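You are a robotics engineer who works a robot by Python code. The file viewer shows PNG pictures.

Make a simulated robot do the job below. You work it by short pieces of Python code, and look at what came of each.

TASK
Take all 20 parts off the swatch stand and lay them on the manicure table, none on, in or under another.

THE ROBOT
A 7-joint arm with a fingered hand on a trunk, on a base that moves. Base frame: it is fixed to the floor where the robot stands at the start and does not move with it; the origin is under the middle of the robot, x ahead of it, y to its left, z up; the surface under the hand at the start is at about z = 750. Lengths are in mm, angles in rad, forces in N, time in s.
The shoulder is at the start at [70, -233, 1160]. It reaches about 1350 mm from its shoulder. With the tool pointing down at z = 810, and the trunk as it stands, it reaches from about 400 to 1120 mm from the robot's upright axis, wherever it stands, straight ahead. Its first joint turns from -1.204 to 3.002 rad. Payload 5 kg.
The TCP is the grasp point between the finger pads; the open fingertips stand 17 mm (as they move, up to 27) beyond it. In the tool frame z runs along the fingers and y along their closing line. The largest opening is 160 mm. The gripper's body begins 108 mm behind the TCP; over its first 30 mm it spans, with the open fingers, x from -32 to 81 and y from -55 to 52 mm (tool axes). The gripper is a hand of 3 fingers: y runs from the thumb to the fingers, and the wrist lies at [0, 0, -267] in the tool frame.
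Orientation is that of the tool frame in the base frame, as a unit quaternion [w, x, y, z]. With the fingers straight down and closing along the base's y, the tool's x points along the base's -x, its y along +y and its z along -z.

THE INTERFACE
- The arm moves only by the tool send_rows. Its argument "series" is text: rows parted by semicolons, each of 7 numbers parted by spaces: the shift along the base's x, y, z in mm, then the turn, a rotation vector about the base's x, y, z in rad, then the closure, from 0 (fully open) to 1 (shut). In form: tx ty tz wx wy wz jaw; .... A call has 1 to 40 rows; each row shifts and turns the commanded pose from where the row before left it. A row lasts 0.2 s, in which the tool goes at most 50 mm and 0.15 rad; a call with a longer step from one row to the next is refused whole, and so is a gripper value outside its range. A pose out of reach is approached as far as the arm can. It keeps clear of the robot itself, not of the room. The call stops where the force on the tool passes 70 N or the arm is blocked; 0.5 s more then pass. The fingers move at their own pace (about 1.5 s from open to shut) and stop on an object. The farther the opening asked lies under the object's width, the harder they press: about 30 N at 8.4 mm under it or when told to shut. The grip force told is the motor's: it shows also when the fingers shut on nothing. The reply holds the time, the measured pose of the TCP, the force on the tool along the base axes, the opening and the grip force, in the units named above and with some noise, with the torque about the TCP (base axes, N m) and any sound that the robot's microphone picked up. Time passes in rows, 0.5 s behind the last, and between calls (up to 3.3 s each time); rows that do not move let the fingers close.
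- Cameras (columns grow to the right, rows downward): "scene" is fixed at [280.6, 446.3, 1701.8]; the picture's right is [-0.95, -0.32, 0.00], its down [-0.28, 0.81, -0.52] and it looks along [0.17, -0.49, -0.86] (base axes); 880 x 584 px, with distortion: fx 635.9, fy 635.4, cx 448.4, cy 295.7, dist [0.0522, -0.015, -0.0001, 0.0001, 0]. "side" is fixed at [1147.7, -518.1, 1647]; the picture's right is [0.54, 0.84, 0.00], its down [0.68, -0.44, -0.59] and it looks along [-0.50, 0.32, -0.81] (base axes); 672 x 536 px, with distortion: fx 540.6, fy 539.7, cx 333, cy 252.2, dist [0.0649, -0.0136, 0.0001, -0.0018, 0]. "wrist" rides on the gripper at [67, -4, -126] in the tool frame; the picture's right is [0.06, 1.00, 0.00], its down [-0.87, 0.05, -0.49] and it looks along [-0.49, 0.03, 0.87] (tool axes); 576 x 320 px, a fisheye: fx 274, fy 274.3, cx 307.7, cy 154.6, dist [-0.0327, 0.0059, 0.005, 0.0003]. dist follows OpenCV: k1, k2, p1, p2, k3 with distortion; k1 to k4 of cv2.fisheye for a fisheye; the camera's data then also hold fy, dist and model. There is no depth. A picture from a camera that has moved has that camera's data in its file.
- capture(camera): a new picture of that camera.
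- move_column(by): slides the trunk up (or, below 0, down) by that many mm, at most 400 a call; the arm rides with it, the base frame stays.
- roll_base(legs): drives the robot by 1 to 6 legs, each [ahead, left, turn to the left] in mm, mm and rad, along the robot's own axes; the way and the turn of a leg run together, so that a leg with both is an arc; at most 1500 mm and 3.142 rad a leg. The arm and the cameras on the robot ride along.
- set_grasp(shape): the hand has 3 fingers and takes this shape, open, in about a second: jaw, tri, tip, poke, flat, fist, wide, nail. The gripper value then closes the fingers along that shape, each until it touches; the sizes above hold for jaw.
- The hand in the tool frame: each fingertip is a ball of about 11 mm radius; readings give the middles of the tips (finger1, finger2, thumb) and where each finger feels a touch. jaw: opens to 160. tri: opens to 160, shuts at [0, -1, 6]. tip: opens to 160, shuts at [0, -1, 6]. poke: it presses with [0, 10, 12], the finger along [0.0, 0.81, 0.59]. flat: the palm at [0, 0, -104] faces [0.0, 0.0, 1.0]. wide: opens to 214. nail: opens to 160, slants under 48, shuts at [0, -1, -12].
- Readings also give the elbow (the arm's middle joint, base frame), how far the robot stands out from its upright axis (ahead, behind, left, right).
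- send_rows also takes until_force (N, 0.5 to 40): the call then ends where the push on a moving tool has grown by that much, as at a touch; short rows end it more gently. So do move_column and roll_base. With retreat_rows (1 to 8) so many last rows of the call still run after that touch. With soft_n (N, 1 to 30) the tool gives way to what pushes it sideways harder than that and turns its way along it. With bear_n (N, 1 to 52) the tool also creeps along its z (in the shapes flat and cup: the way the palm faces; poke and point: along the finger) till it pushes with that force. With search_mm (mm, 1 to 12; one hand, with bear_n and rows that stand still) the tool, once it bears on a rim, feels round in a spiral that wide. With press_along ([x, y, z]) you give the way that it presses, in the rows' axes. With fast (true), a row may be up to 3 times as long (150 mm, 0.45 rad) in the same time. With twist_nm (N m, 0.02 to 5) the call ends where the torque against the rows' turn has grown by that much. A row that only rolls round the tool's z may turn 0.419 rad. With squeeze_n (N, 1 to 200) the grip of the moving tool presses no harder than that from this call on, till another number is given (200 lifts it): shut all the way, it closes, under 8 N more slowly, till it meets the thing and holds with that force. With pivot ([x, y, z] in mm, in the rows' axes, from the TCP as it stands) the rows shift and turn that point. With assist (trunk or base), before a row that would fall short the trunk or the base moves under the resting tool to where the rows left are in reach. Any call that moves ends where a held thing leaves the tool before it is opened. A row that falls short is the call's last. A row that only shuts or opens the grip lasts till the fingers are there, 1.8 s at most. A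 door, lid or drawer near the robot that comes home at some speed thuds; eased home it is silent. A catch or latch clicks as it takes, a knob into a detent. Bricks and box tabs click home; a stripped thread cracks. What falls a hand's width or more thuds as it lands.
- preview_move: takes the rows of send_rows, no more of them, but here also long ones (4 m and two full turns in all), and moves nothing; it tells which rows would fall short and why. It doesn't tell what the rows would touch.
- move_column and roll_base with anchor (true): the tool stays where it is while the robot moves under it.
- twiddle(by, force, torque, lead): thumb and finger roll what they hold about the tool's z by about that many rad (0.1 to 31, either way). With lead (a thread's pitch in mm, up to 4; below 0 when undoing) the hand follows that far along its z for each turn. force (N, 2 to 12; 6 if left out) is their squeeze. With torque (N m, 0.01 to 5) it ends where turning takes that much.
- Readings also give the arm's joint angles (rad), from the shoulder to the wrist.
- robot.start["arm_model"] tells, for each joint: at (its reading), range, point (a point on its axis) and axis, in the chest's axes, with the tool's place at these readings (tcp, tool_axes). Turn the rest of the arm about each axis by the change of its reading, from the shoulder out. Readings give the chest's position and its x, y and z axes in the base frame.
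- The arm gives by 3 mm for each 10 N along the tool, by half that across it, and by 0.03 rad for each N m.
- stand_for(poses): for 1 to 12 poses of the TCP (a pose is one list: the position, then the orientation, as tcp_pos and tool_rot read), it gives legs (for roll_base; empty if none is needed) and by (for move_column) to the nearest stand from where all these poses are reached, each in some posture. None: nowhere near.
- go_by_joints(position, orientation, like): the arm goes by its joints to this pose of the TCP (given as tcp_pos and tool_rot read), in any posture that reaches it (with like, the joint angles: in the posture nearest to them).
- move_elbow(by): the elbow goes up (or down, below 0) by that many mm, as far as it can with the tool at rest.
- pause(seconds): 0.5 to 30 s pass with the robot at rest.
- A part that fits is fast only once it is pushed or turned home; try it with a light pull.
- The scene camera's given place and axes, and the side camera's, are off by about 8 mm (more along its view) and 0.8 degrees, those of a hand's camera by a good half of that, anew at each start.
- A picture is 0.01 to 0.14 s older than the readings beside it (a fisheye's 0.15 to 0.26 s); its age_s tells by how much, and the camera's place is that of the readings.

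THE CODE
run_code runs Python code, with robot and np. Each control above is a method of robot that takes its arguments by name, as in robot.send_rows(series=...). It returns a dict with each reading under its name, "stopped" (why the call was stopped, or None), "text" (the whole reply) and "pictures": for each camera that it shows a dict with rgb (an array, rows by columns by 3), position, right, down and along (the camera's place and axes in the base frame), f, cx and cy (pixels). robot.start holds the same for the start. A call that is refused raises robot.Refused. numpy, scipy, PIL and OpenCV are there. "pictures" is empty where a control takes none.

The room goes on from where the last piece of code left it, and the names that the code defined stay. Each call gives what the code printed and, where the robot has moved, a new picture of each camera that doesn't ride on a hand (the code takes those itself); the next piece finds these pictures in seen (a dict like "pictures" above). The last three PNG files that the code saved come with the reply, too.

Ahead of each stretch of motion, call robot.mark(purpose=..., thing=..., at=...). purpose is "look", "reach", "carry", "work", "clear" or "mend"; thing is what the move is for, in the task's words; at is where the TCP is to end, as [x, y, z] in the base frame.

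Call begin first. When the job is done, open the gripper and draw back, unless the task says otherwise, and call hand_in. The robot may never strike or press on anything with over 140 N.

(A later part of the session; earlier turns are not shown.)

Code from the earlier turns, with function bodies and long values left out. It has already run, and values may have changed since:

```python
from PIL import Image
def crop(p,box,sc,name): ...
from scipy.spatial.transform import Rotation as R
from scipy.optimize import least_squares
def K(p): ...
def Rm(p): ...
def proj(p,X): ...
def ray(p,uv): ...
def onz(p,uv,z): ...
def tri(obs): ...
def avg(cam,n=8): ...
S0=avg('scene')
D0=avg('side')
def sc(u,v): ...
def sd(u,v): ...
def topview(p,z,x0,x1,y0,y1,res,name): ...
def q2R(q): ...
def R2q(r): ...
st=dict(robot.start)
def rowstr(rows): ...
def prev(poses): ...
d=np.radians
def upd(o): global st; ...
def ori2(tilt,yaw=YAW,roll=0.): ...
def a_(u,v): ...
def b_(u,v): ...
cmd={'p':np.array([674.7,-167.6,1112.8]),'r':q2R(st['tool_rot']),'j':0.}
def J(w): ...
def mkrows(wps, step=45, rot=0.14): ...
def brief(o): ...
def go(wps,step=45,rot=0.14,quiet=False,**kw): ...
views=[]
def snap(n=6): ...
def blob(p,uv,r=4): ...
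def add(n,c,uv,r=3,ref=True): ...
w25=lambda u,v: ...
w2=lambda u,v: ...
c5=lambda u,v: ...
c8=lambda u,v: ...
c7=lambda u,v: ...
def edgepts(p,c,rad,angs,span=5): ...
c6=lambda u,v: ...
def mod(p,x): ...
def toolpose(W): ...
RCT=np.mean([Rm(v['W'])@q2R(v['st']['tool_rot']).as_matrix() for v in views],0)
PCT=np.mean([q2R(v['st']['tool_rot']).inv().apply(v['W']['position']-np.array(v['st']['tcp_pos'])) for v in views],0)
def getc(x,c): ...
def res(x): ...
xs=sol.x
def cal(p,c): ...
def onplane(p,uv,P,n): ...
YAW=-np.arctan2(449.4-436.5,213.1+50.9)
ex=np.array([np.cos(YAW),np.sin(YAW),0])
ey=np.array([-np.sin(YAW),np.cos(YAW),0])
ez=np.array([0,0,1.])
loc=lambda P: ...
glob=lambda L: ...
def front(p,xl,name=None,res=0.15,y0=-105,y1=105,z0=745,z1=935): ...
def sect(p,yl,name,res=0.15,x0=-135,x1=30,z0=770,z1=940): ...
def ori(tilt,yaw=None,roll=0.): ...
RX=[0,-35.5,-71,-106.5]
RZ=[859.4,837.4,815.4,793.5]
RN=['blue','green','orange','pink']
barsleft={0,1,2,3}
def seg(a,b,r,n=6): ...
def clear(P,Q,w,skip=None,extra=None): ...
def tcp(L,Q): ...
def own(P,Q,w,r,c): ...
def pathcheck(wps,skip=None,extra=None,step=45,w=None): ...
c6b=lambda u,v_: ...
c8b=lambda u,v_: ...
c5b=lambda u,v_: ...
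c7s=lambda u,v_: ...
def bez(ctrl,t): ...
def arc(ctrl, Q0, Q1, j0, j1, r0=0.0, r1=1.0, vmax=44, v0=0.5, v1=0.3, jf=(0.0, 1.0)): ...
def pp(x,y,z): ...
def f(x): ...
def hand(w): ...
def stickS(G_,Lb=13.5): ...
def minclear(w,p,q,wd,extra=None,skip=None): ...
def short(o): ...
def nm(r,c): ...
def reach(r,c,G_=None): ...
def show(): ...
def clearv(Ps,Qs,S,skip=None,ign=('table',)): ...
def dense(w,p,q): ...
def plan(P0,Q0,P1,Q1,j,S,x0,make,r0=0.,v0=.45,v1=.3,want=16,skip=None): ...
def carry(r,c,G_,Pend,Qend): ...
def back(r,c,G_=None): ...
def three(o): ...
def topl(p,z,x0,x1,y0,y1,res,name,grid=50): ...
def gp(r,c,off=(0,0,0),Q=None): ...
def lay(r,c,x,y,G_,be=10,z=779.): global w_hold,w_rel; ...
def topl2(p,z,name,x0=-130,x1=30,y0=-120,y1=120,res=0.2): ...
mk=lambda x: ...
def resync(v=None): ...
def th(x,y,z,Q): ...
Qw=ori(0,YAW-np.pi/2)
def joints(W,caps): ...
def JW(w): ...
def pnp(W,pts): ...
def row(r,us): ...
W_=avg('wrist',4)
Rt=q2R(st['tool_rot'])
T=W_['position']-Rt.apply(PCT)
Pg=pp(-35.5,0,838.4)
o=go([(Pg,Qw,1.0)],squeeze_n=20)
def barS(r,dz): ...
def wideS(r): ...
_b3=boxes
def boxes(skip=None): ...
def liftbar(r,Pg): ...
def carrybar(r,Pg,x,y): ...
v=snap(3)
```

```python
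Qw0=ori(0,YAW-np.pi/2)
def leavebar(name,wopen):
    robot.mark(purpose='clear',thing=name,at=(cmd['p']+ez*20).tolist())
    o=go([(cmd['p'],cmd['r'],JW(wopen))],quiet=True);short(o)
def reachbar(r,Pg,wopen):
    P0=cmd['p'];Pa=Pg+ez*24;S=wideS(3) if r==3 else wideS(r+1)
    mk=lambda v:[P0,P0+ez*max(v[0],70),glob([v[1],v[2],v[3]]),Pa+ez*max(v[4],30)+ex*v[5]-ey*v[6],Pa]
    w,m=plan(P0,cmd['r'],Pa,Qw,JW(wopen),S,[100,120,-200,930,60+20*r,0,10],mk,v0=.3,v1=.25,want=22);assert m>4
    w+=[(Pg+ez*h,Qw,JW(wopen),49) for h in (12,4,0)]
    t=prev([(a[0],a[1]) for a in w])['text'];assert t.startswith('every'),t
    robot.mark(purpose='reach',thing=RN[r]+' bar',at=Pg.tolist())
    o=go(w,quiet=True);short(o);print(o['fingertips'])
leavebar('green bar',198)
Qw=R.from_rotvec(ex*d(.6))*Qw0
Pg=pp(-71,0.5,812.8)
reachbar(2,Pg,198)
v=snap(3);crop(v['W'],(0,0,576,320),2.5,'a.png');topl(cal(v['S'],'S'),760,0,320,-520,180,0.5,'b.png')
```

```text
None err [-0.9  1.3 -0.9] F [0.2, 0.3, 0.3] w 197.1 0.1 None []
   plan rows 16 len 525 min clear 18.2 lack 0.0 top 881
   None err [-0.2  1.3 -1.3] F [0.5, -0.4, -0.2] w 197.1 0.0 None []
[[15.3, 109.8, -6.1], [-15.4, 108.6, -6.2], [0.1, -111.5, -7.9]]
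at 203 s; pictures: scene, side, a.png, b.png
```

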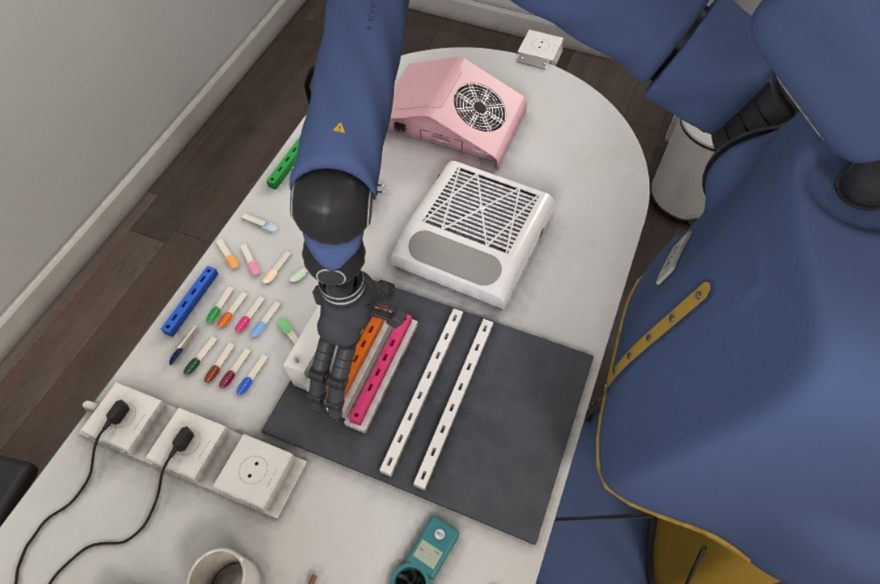

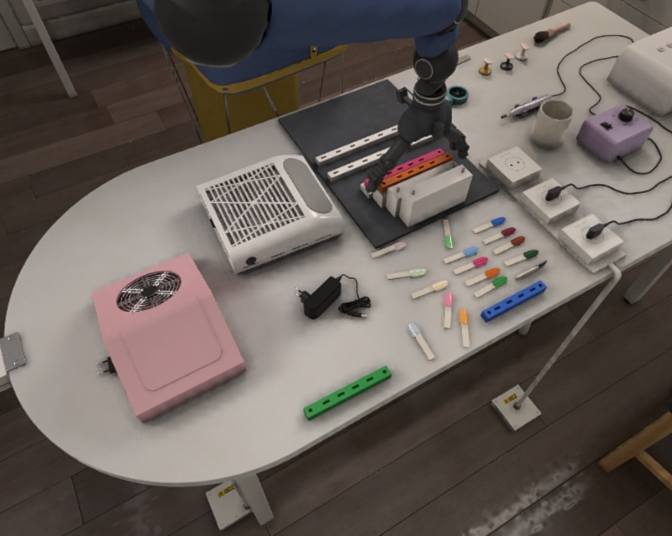

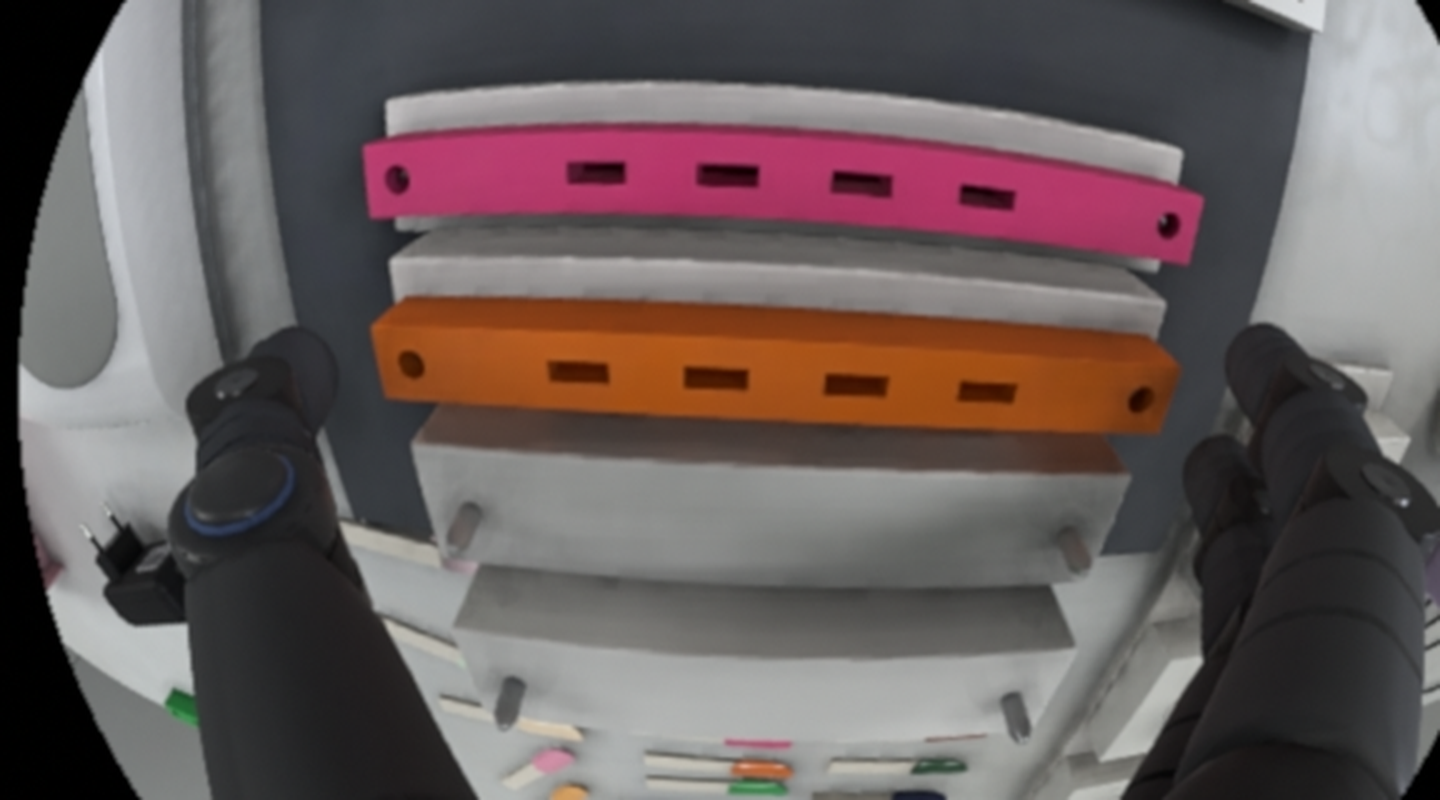

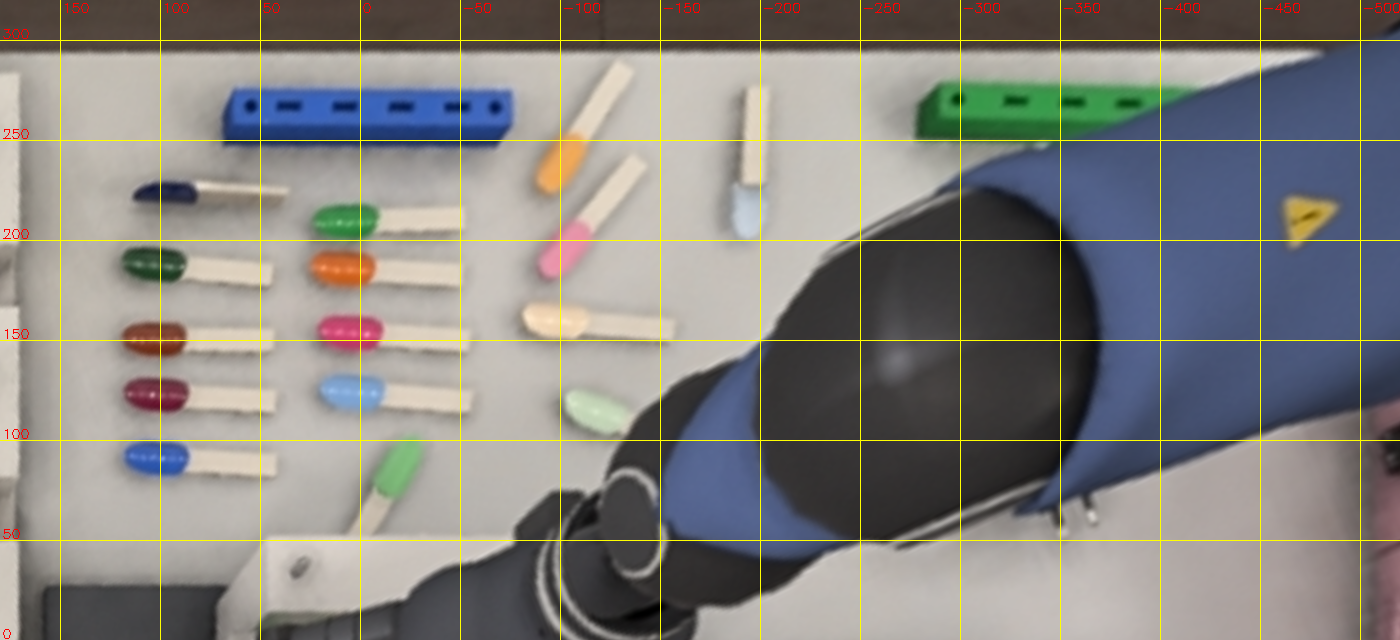

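```python
def carrybar(r,Pg,x,y):
    dz=Pg[2]-(RZ[r]-17);Pe=pp(x,y,753+dz);Pa=Pe+ez*8;P0=cmd['p'];L0=loc(P0);S=np.r_[wideS(r),barS(r,dz-8.5)]
    mk=lambda v:[P0,P0+ez*max(v[0],20)+ex*v[1]-ey*v[2],glob([v[3],v[4],v[5]]),Pa+ez*max(v[6],60),Pa]
    w,m=plan(P0,Qw,Pa,Qw,1.,S,[50+20*r,0,20,120,-200,930,100],mk,v0=.35,v1=.25,want=22);assert m>5
    t=prev([(a[0],a[1]) for a in w])['text'];assert t.startswith('every'),t
    o=go(w,quiet=True,squeeze_n=10);short(o);assert o['stopped'] is None and all(t is not None for t in o['touch'])
    o=go([(Pe-ez*4,Qw,1.0,2.4)],until_force=2.0,quiet=True);short(o)
    m_=resync();print('touch at',m_[2],'expected',Pe[2]);cmd['p']=np.array([cmd['p'][0],cmd['p'][1],m_[2]+.5])
o=go([(Pg,Qw,1.0)],squeeze_n=19);assert all(t is not None for t in o['touch'])
robot.mark(purpose='carry',thing='orange bar',at=pp(226,-365,767).tolist())
liftbar(2,Pg)
carrybar(2,Pg,226,-365)
v=snap(3);crop(v['W'],(0,0,576,320),2.5,'a.png');crop(v['D'],(200,240,450,480),4,'b.png')
```

```text
stopped:None | tcp_pos:[551.7, 75.5, 813.9] | contact_force:[-0.2, -2.3, 3.1] | gripper_width:174.0 | grasp_force:18.9 | fingertips:[[14.4, 99.0, 2.8], [-15.4, 95.2, 3.9], [-0.5, -97.9, 0.5]] | joint angles:[1.892, 0.218, -1.892, 2.131, -1.194, 0.127, 1.939]
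    ['mean force: [0.08, -0.24, 0.84]', 'touch: [[10.2, 90.7, 1.6], [-10.9, 88.6, -0.5], [-0.1, -89.1, -0.9]]', "joints allow a turn about the tool's z of: [1.047, -5.061]"]
   err [-0.2 -0.9  1.1] [-0.003, -0.002, -0.005]
   None err [-0.8 -0.2 -0.6] F [-0.2, -1.2, -1.3] w 165.9 19.2 [[11.0, 93.2, 1.7], [-7.1, 90.5, 1.6], [0.4, -86.6, 1.2]] ['heard: pop']
   plan rows 15 len 511 min clear 11.0 lack 0.0 top 895
   None err [-0.7  0.9 -0.2] F [0.1, 0.5, -1.0] w 167.1 9.8 [[10.7, 92.7, 2.3], [-7.5, 91.0, 4.5], [-0.3, -87.3, 3.4]] []
   stopped in row 3: the force on the tool changed by as much as was asked; the commanded pose now lies on the row's line, as far along as the tool got err [-1.2  1.3  7.4] F [0.0, 0.4, 0.9] w 167.7 10.0 [[11.0, 93.1, 1.4], [-7.0, 91.2, 4.6], [0.1, -86.7, 3.2]] []
touch at 771.7703918348636 expected 767.4
at 210 s; pictures: scene, side, a.png, b.png
```

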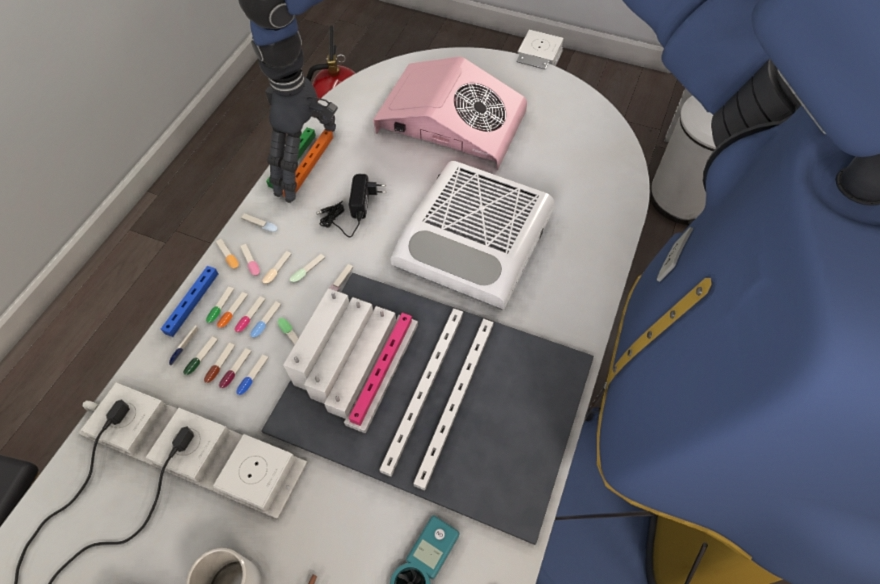

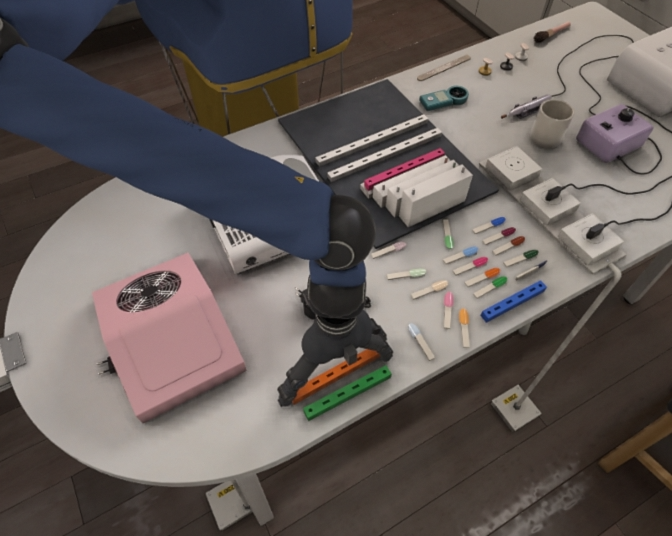

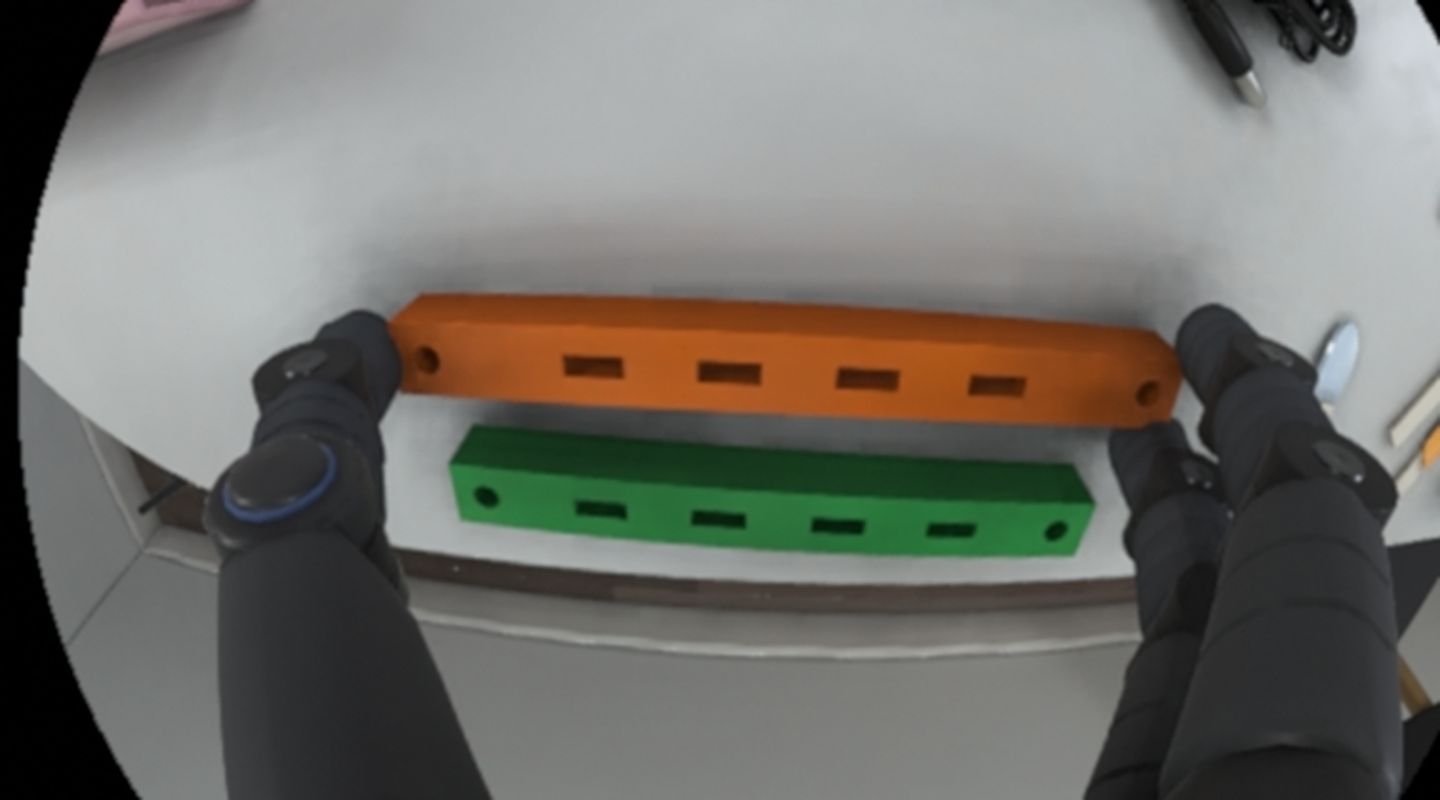

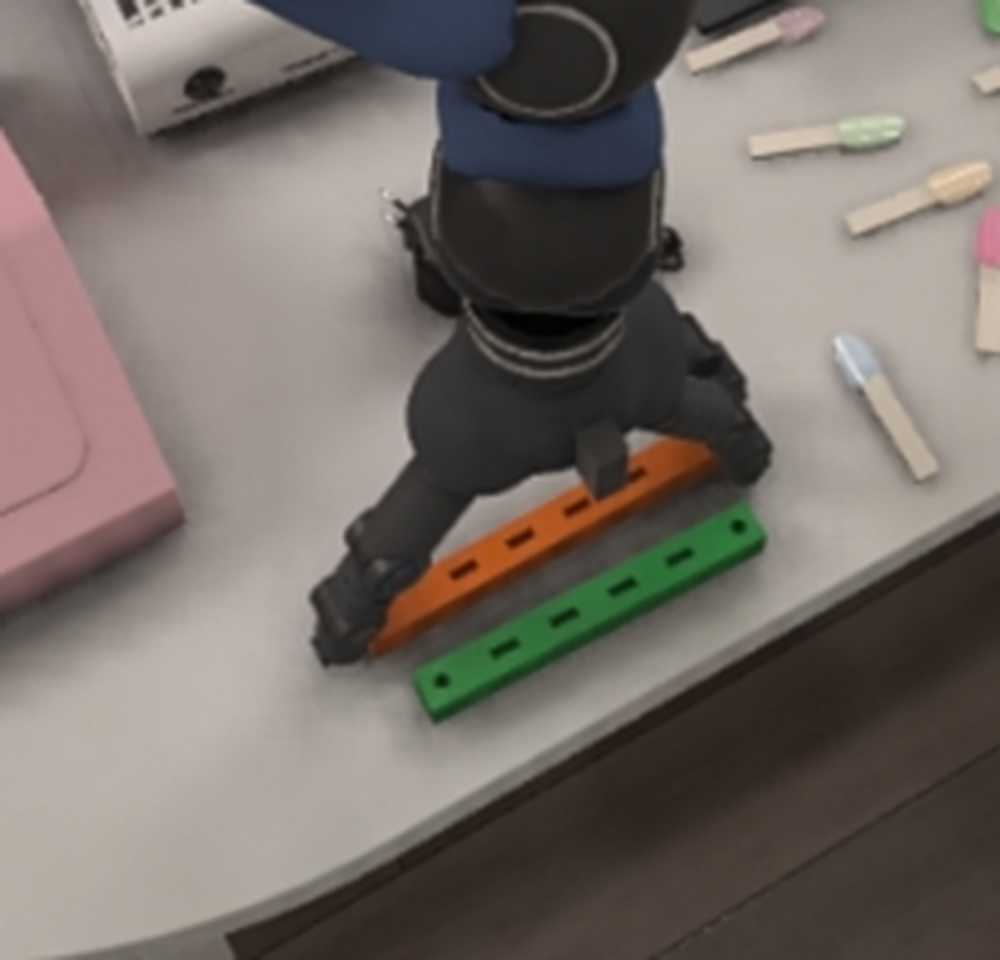

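```python
leavebar('orange bar',214)
Qw=R.from_rotvec(ex*d(.4))*Qw0
Pg=pp(-106.9,0.3,782.8)
reachbar(3,Pg,214)
v=snap(3);crop(v['W'],(0,0,576,320),2.5,'a.png');topl(cal(v['D'],'D'),760,0,320,-520,180,0.5,'b.png')
```

```text
None err [-1.2  1.4 -1.4] F [0.2, 0.1, -0.5] w 213.6 0.0 None []
   plan rows 16 len 538 min clear 8.3 lack 0.0 top 875
   None err [-0.1 -0.  -1.3] F [0.0, 0.6, 0.7] w 213.6 0.0 None []
[[15.2, 118.3, -10.8], [-15.0, 118.3, -12.2], [-0.2, -118.9, -14.8]]
at 216 s; pictures: scene, side, a.png, b.png
```

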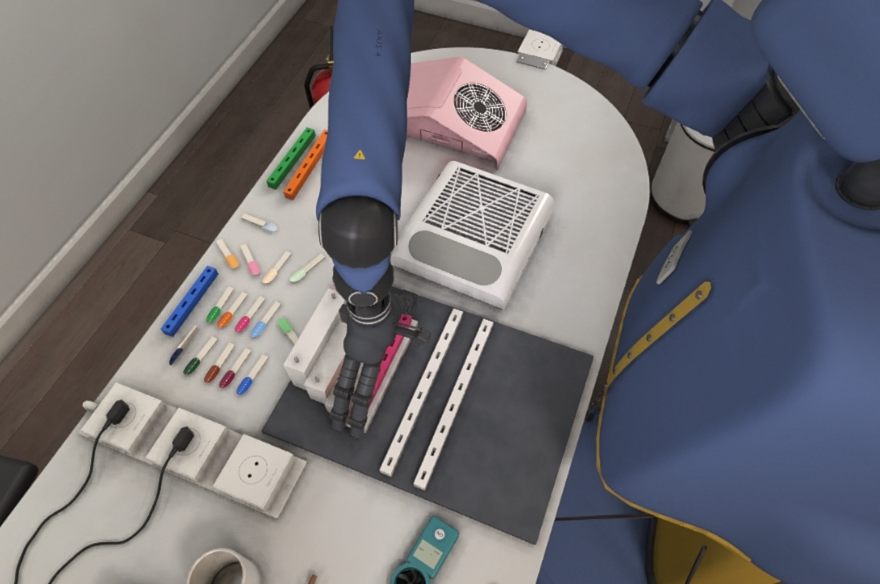

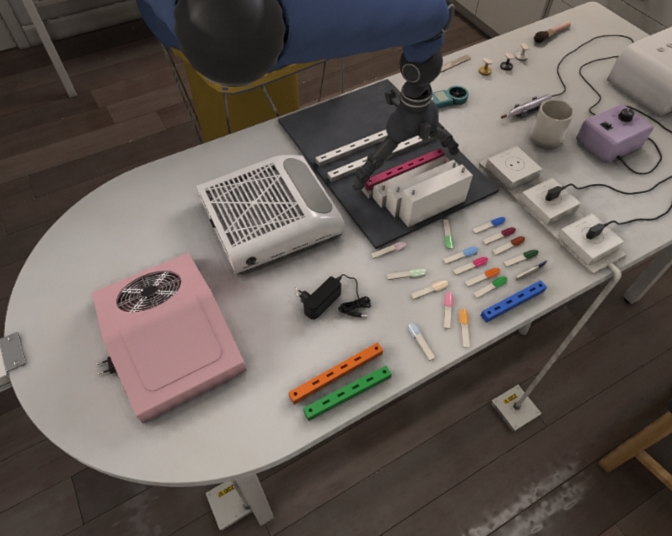

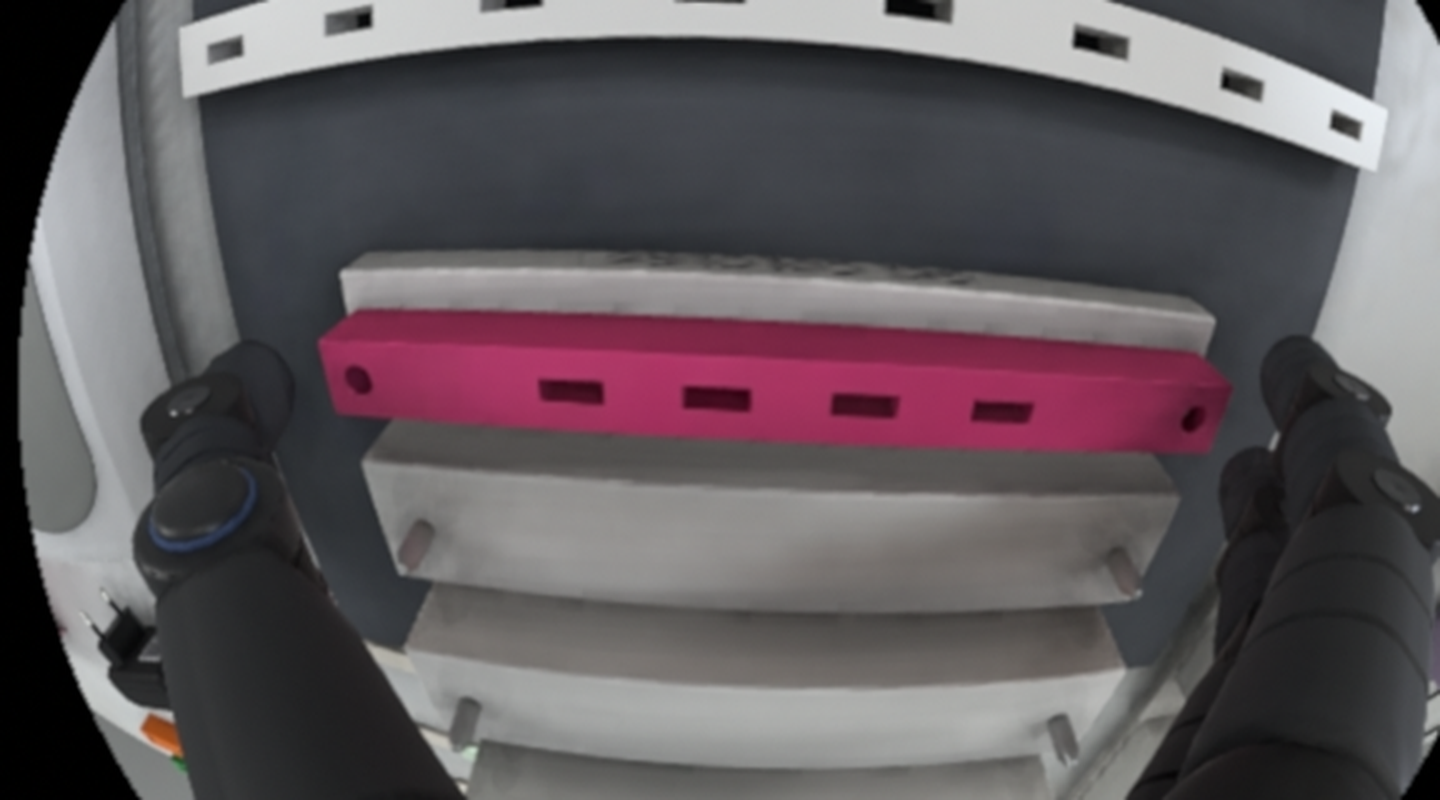

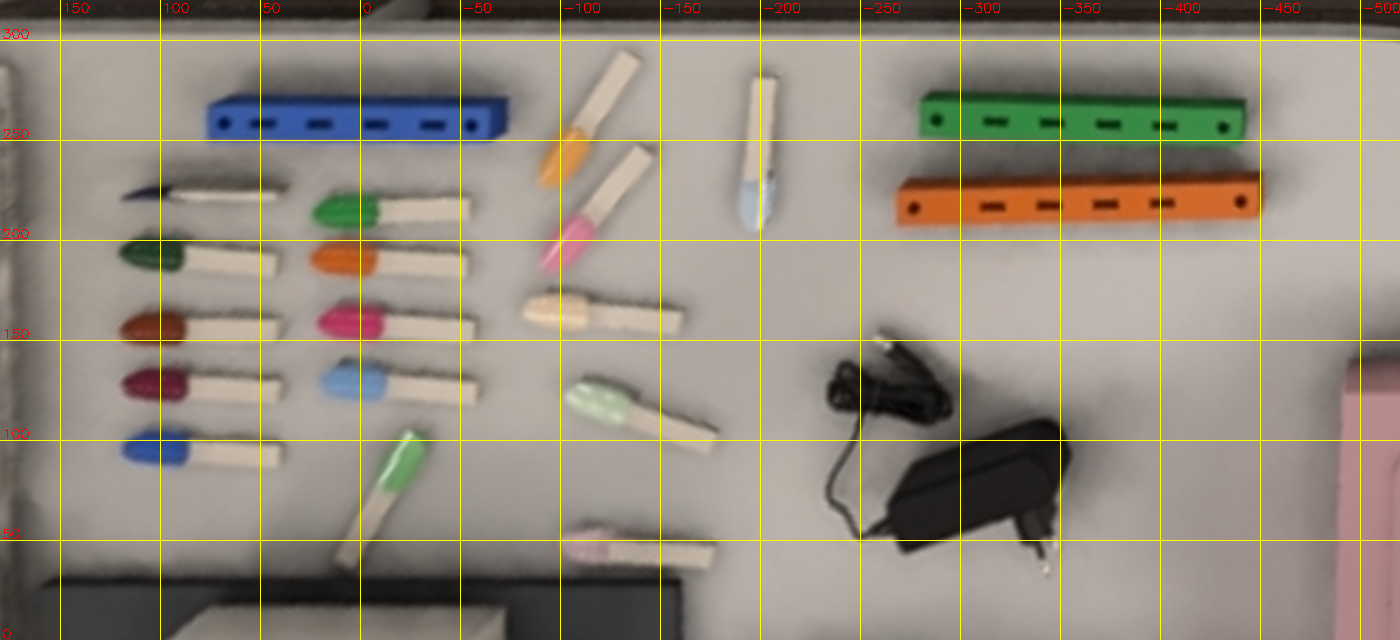

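```python
o=go([(Pg,Qw,1.0)],squeeze_n=17);assert all(t is not None for t in o['touch'])
robot.mark(purpose='carry',thing='pink bar',at=pp(186,-361,762).tolist())
liftbar(3,Pg)
print(st['fingertips'])
v=snap(2);crop(v['W'],(0,0,576,320),2.5,'a.png')
```

```text
stopped:None | tcp_pos:[515.9, 77.9, 785.4] | contact_force:[0.3, -0.4, 4.7] | gripper_width:191.0 | grasp_force:17.5 | fingertips:[[15.6, 108.7, -5.5], [-14.9, 105.8, -3.9], [0.8, -108.6, -6.0]] | joint angles:[1.845, 0.195, -1.899, 2.189, -1.194, 0.056, 2.012]
    ['mean force: [-0.05, -0.21, 1.23]', 'touch: [[9.5, 100.5, -6.0], [-9.9, 99.5, -7.3], [0.0, -99.2, -7.2]]', "joints allow a turn about the tool's z of: [1.047, -5.061]"]
   err [-0.1 -0.   2.6] [0.001, -0.004, -0.003]
   None err [-0.6  1.7 -0.6] F [-0.2, -0.6, -1.8] w 190.6 16.4 [[10.4, 101.3, -5.3], [-7.9, 101.2, -5.2], [-0.2, -99.0, -6.6]] ['heard: pop']
[[14.9, 106.8, -4.1], [-14.9, 104.5, -3.3], [-0.7, -108.5, -5.7]]
at 219 s; pictures: scene, side, a.png
```

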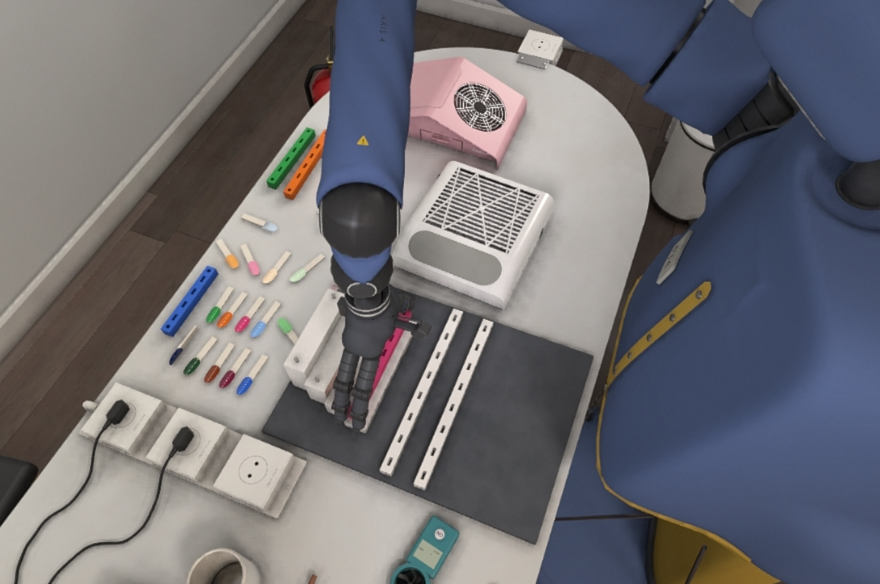

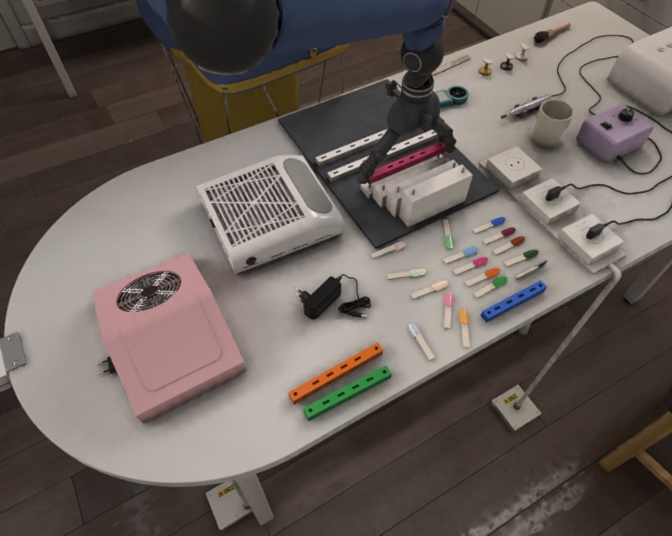

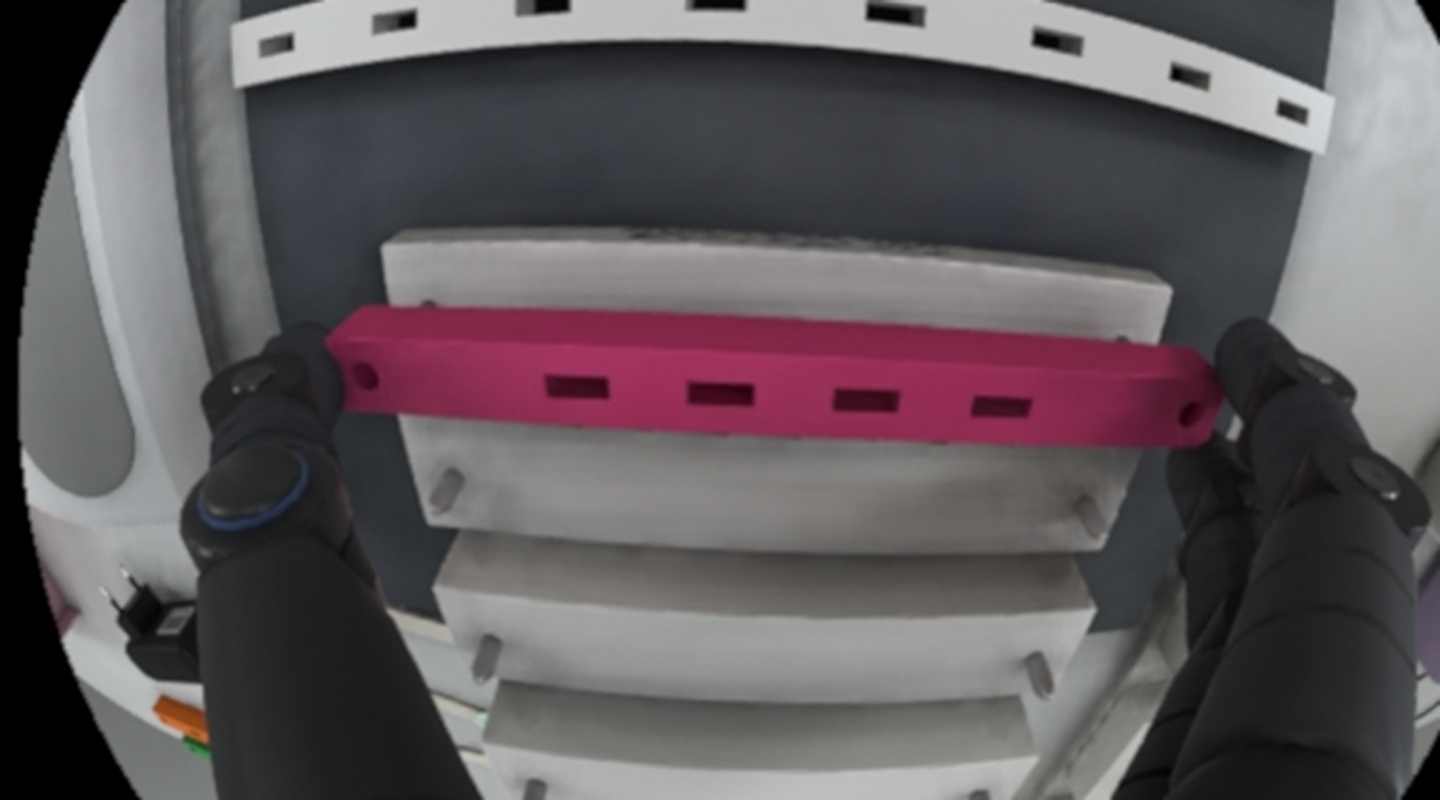

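```python
_b4=boxes
def boxes(skip=None): return _b4(skip)
carrybar(3,Pg+ez*3.5,186,-361)
v=snap(3);crop(v['W'],(0,0,576,320),2.5,'a.png');crop(v['D'],(200,240,450,480),4,'b.png')
```

```text
plan rows 16 len 524 min clear 10.0 lack 0.0 top 888
   None err [ 0.1  1.6 -0.9] F [-0.4, -0.4, -1.3] w 192.3 10.2 [[9.6, 102.1, -3.3], [-7.4, 101.3, -4.8], [-0.3, -97.9, -6.7]] []
   stopped in row 4: the force on the tool changed by as much as was asked; the commanded pose now lies on the row's line, as far along as the tool got err [-0.3  0.6  4.7] F [-0.2, 0.5, 1.8] w 191.2 9.6 [[9.9, 102.5, -2.7], [-8.4, 102.2, -4.7], [-0.5, -97.3, -7.1]] []
touch at 764.3453475123745 expected 762.8
at 224 s; pictures: scene, side, a.png, b.png
```

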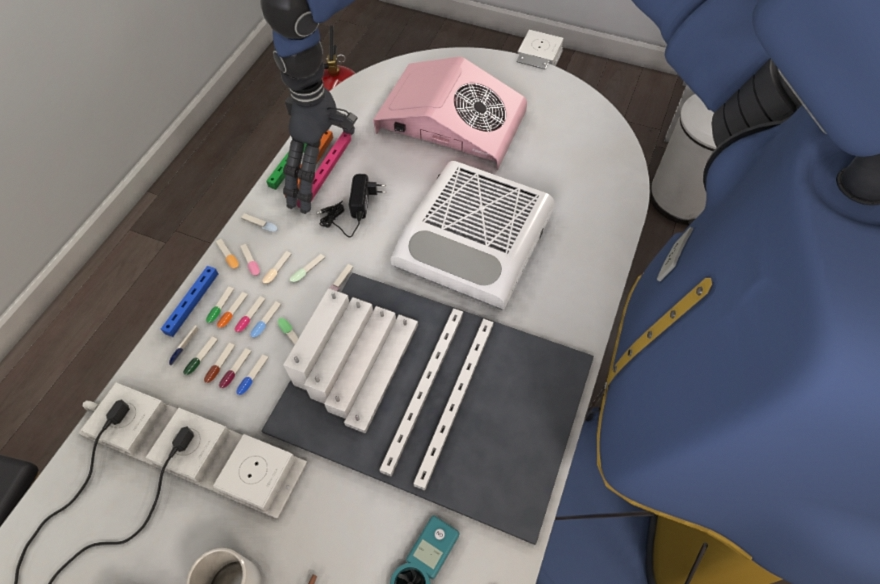

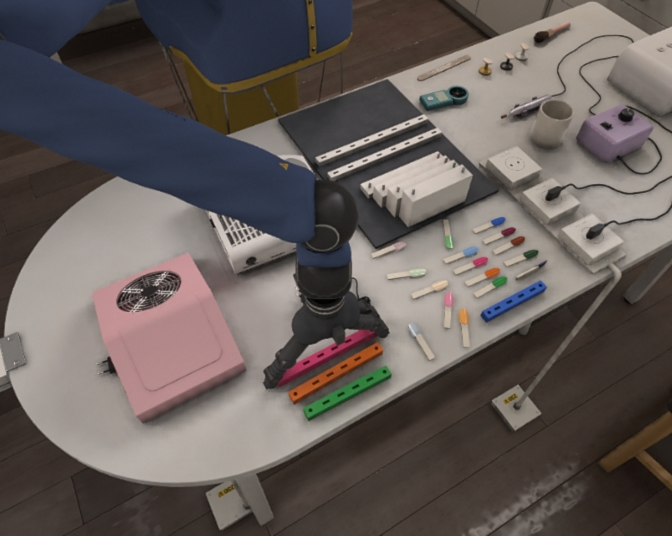

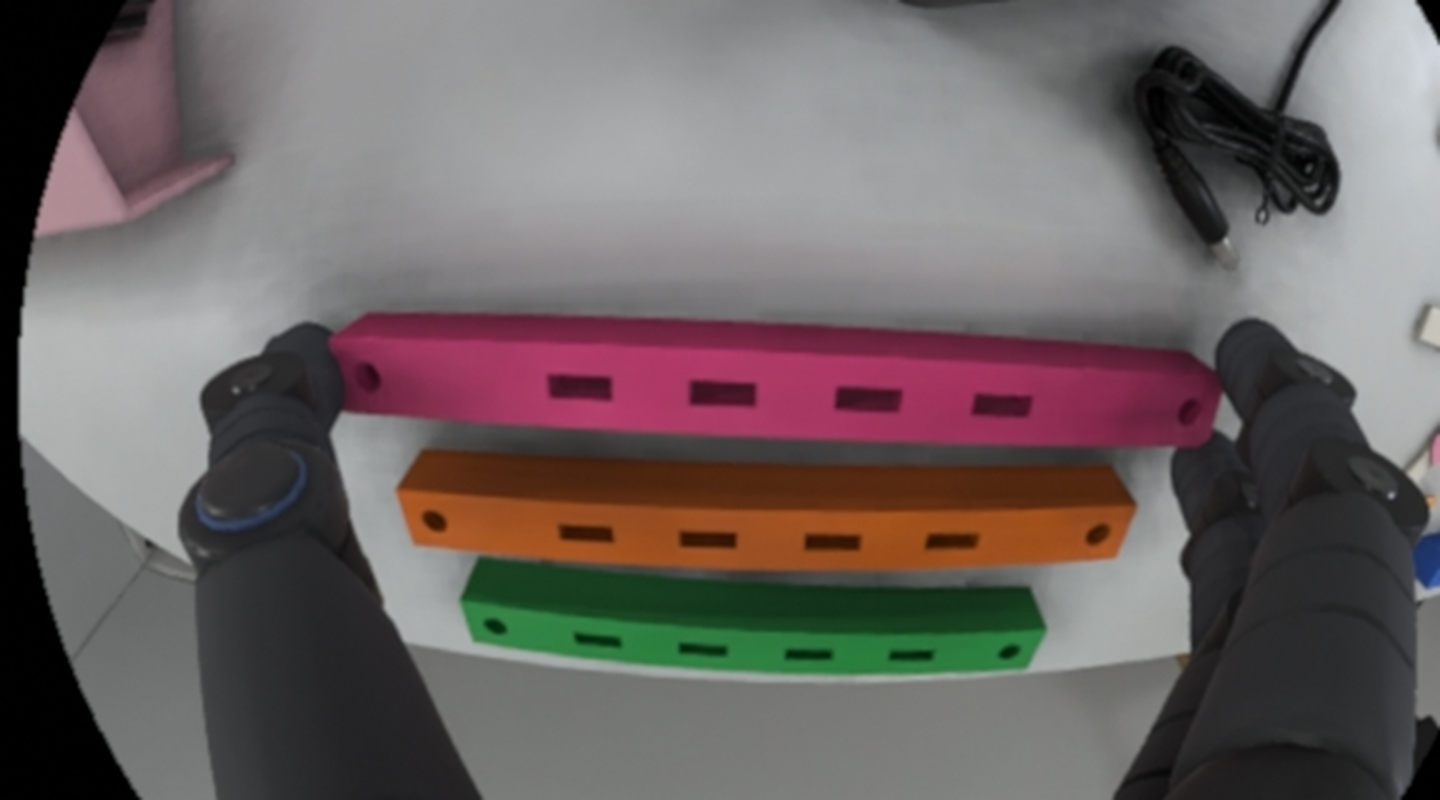

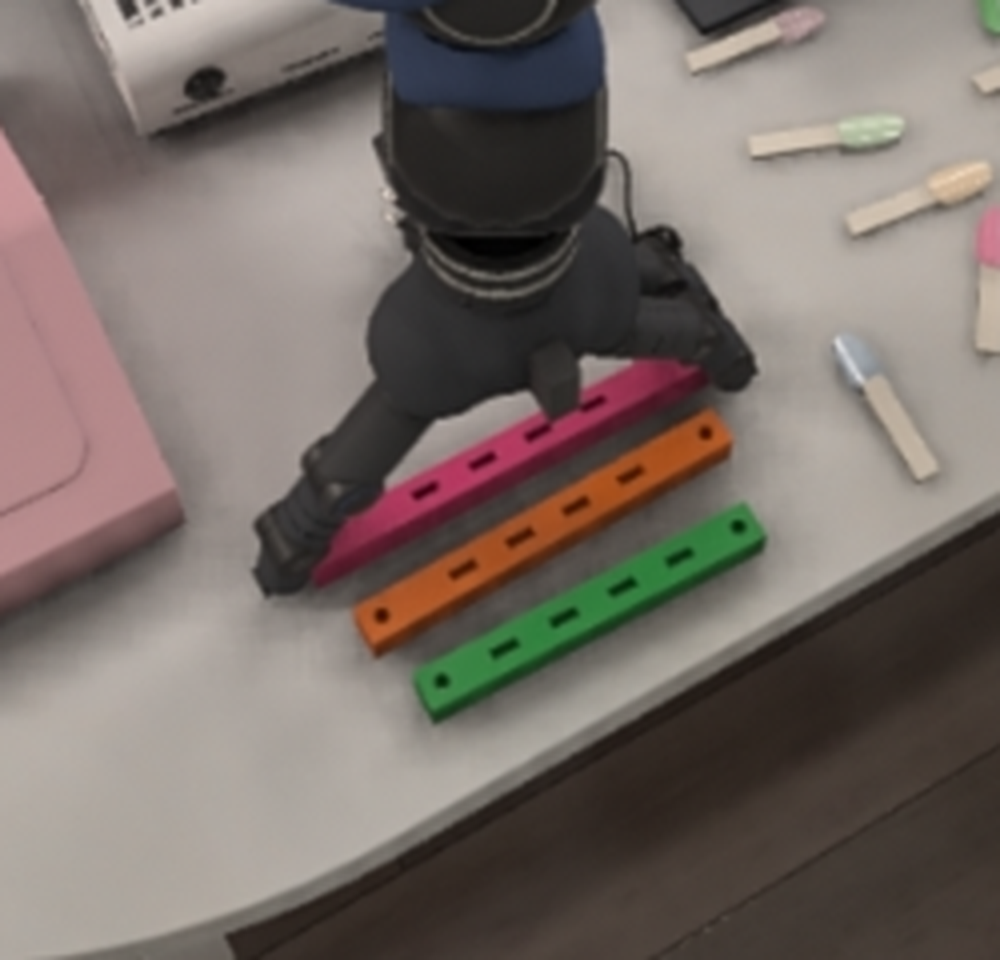

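```python
P0=cmd['p'];Pe=P0+ez*190-ex*40
robot.mark(purpose='clear',thing='pink bar',at=Pe.tolist())
w=[(P0,Qw,0.,49),(P0+ez*8,Qw,0.,49)]+arc([P0+ez*8,P0+ez*100,Pe],Qw,Qw,0,0,v0=.45,v1=.4)
assert prev([(a[0],a[1]) for a in w])['text'].startswith('every')
o=go(w,quiet=True);short(o)
v=snap(8)
topl(cal(v['S'],'S'),757,-20,320,-520,180,0.5,'a.png',1000);crop(v['D'],(260,140,600,440),4,'b.png')
a=np.hstack([np.abs(v['S']['rgb'].astype(int)-S0['rgb'])[:536],np.abs(v['D']['rgb'].astype(int)-D0['rgb'])]);Image.fromarray(np.clip(a*3,0,255).astype(np.uint8)).save('c.png')
```

```text
None err [0.2 2.1 0.3] F [-0.4, 0.0, -0.4] w 212.9 0.1 None []
at 227 s; pictures: scene, side, a.png, b.png, c.png
```

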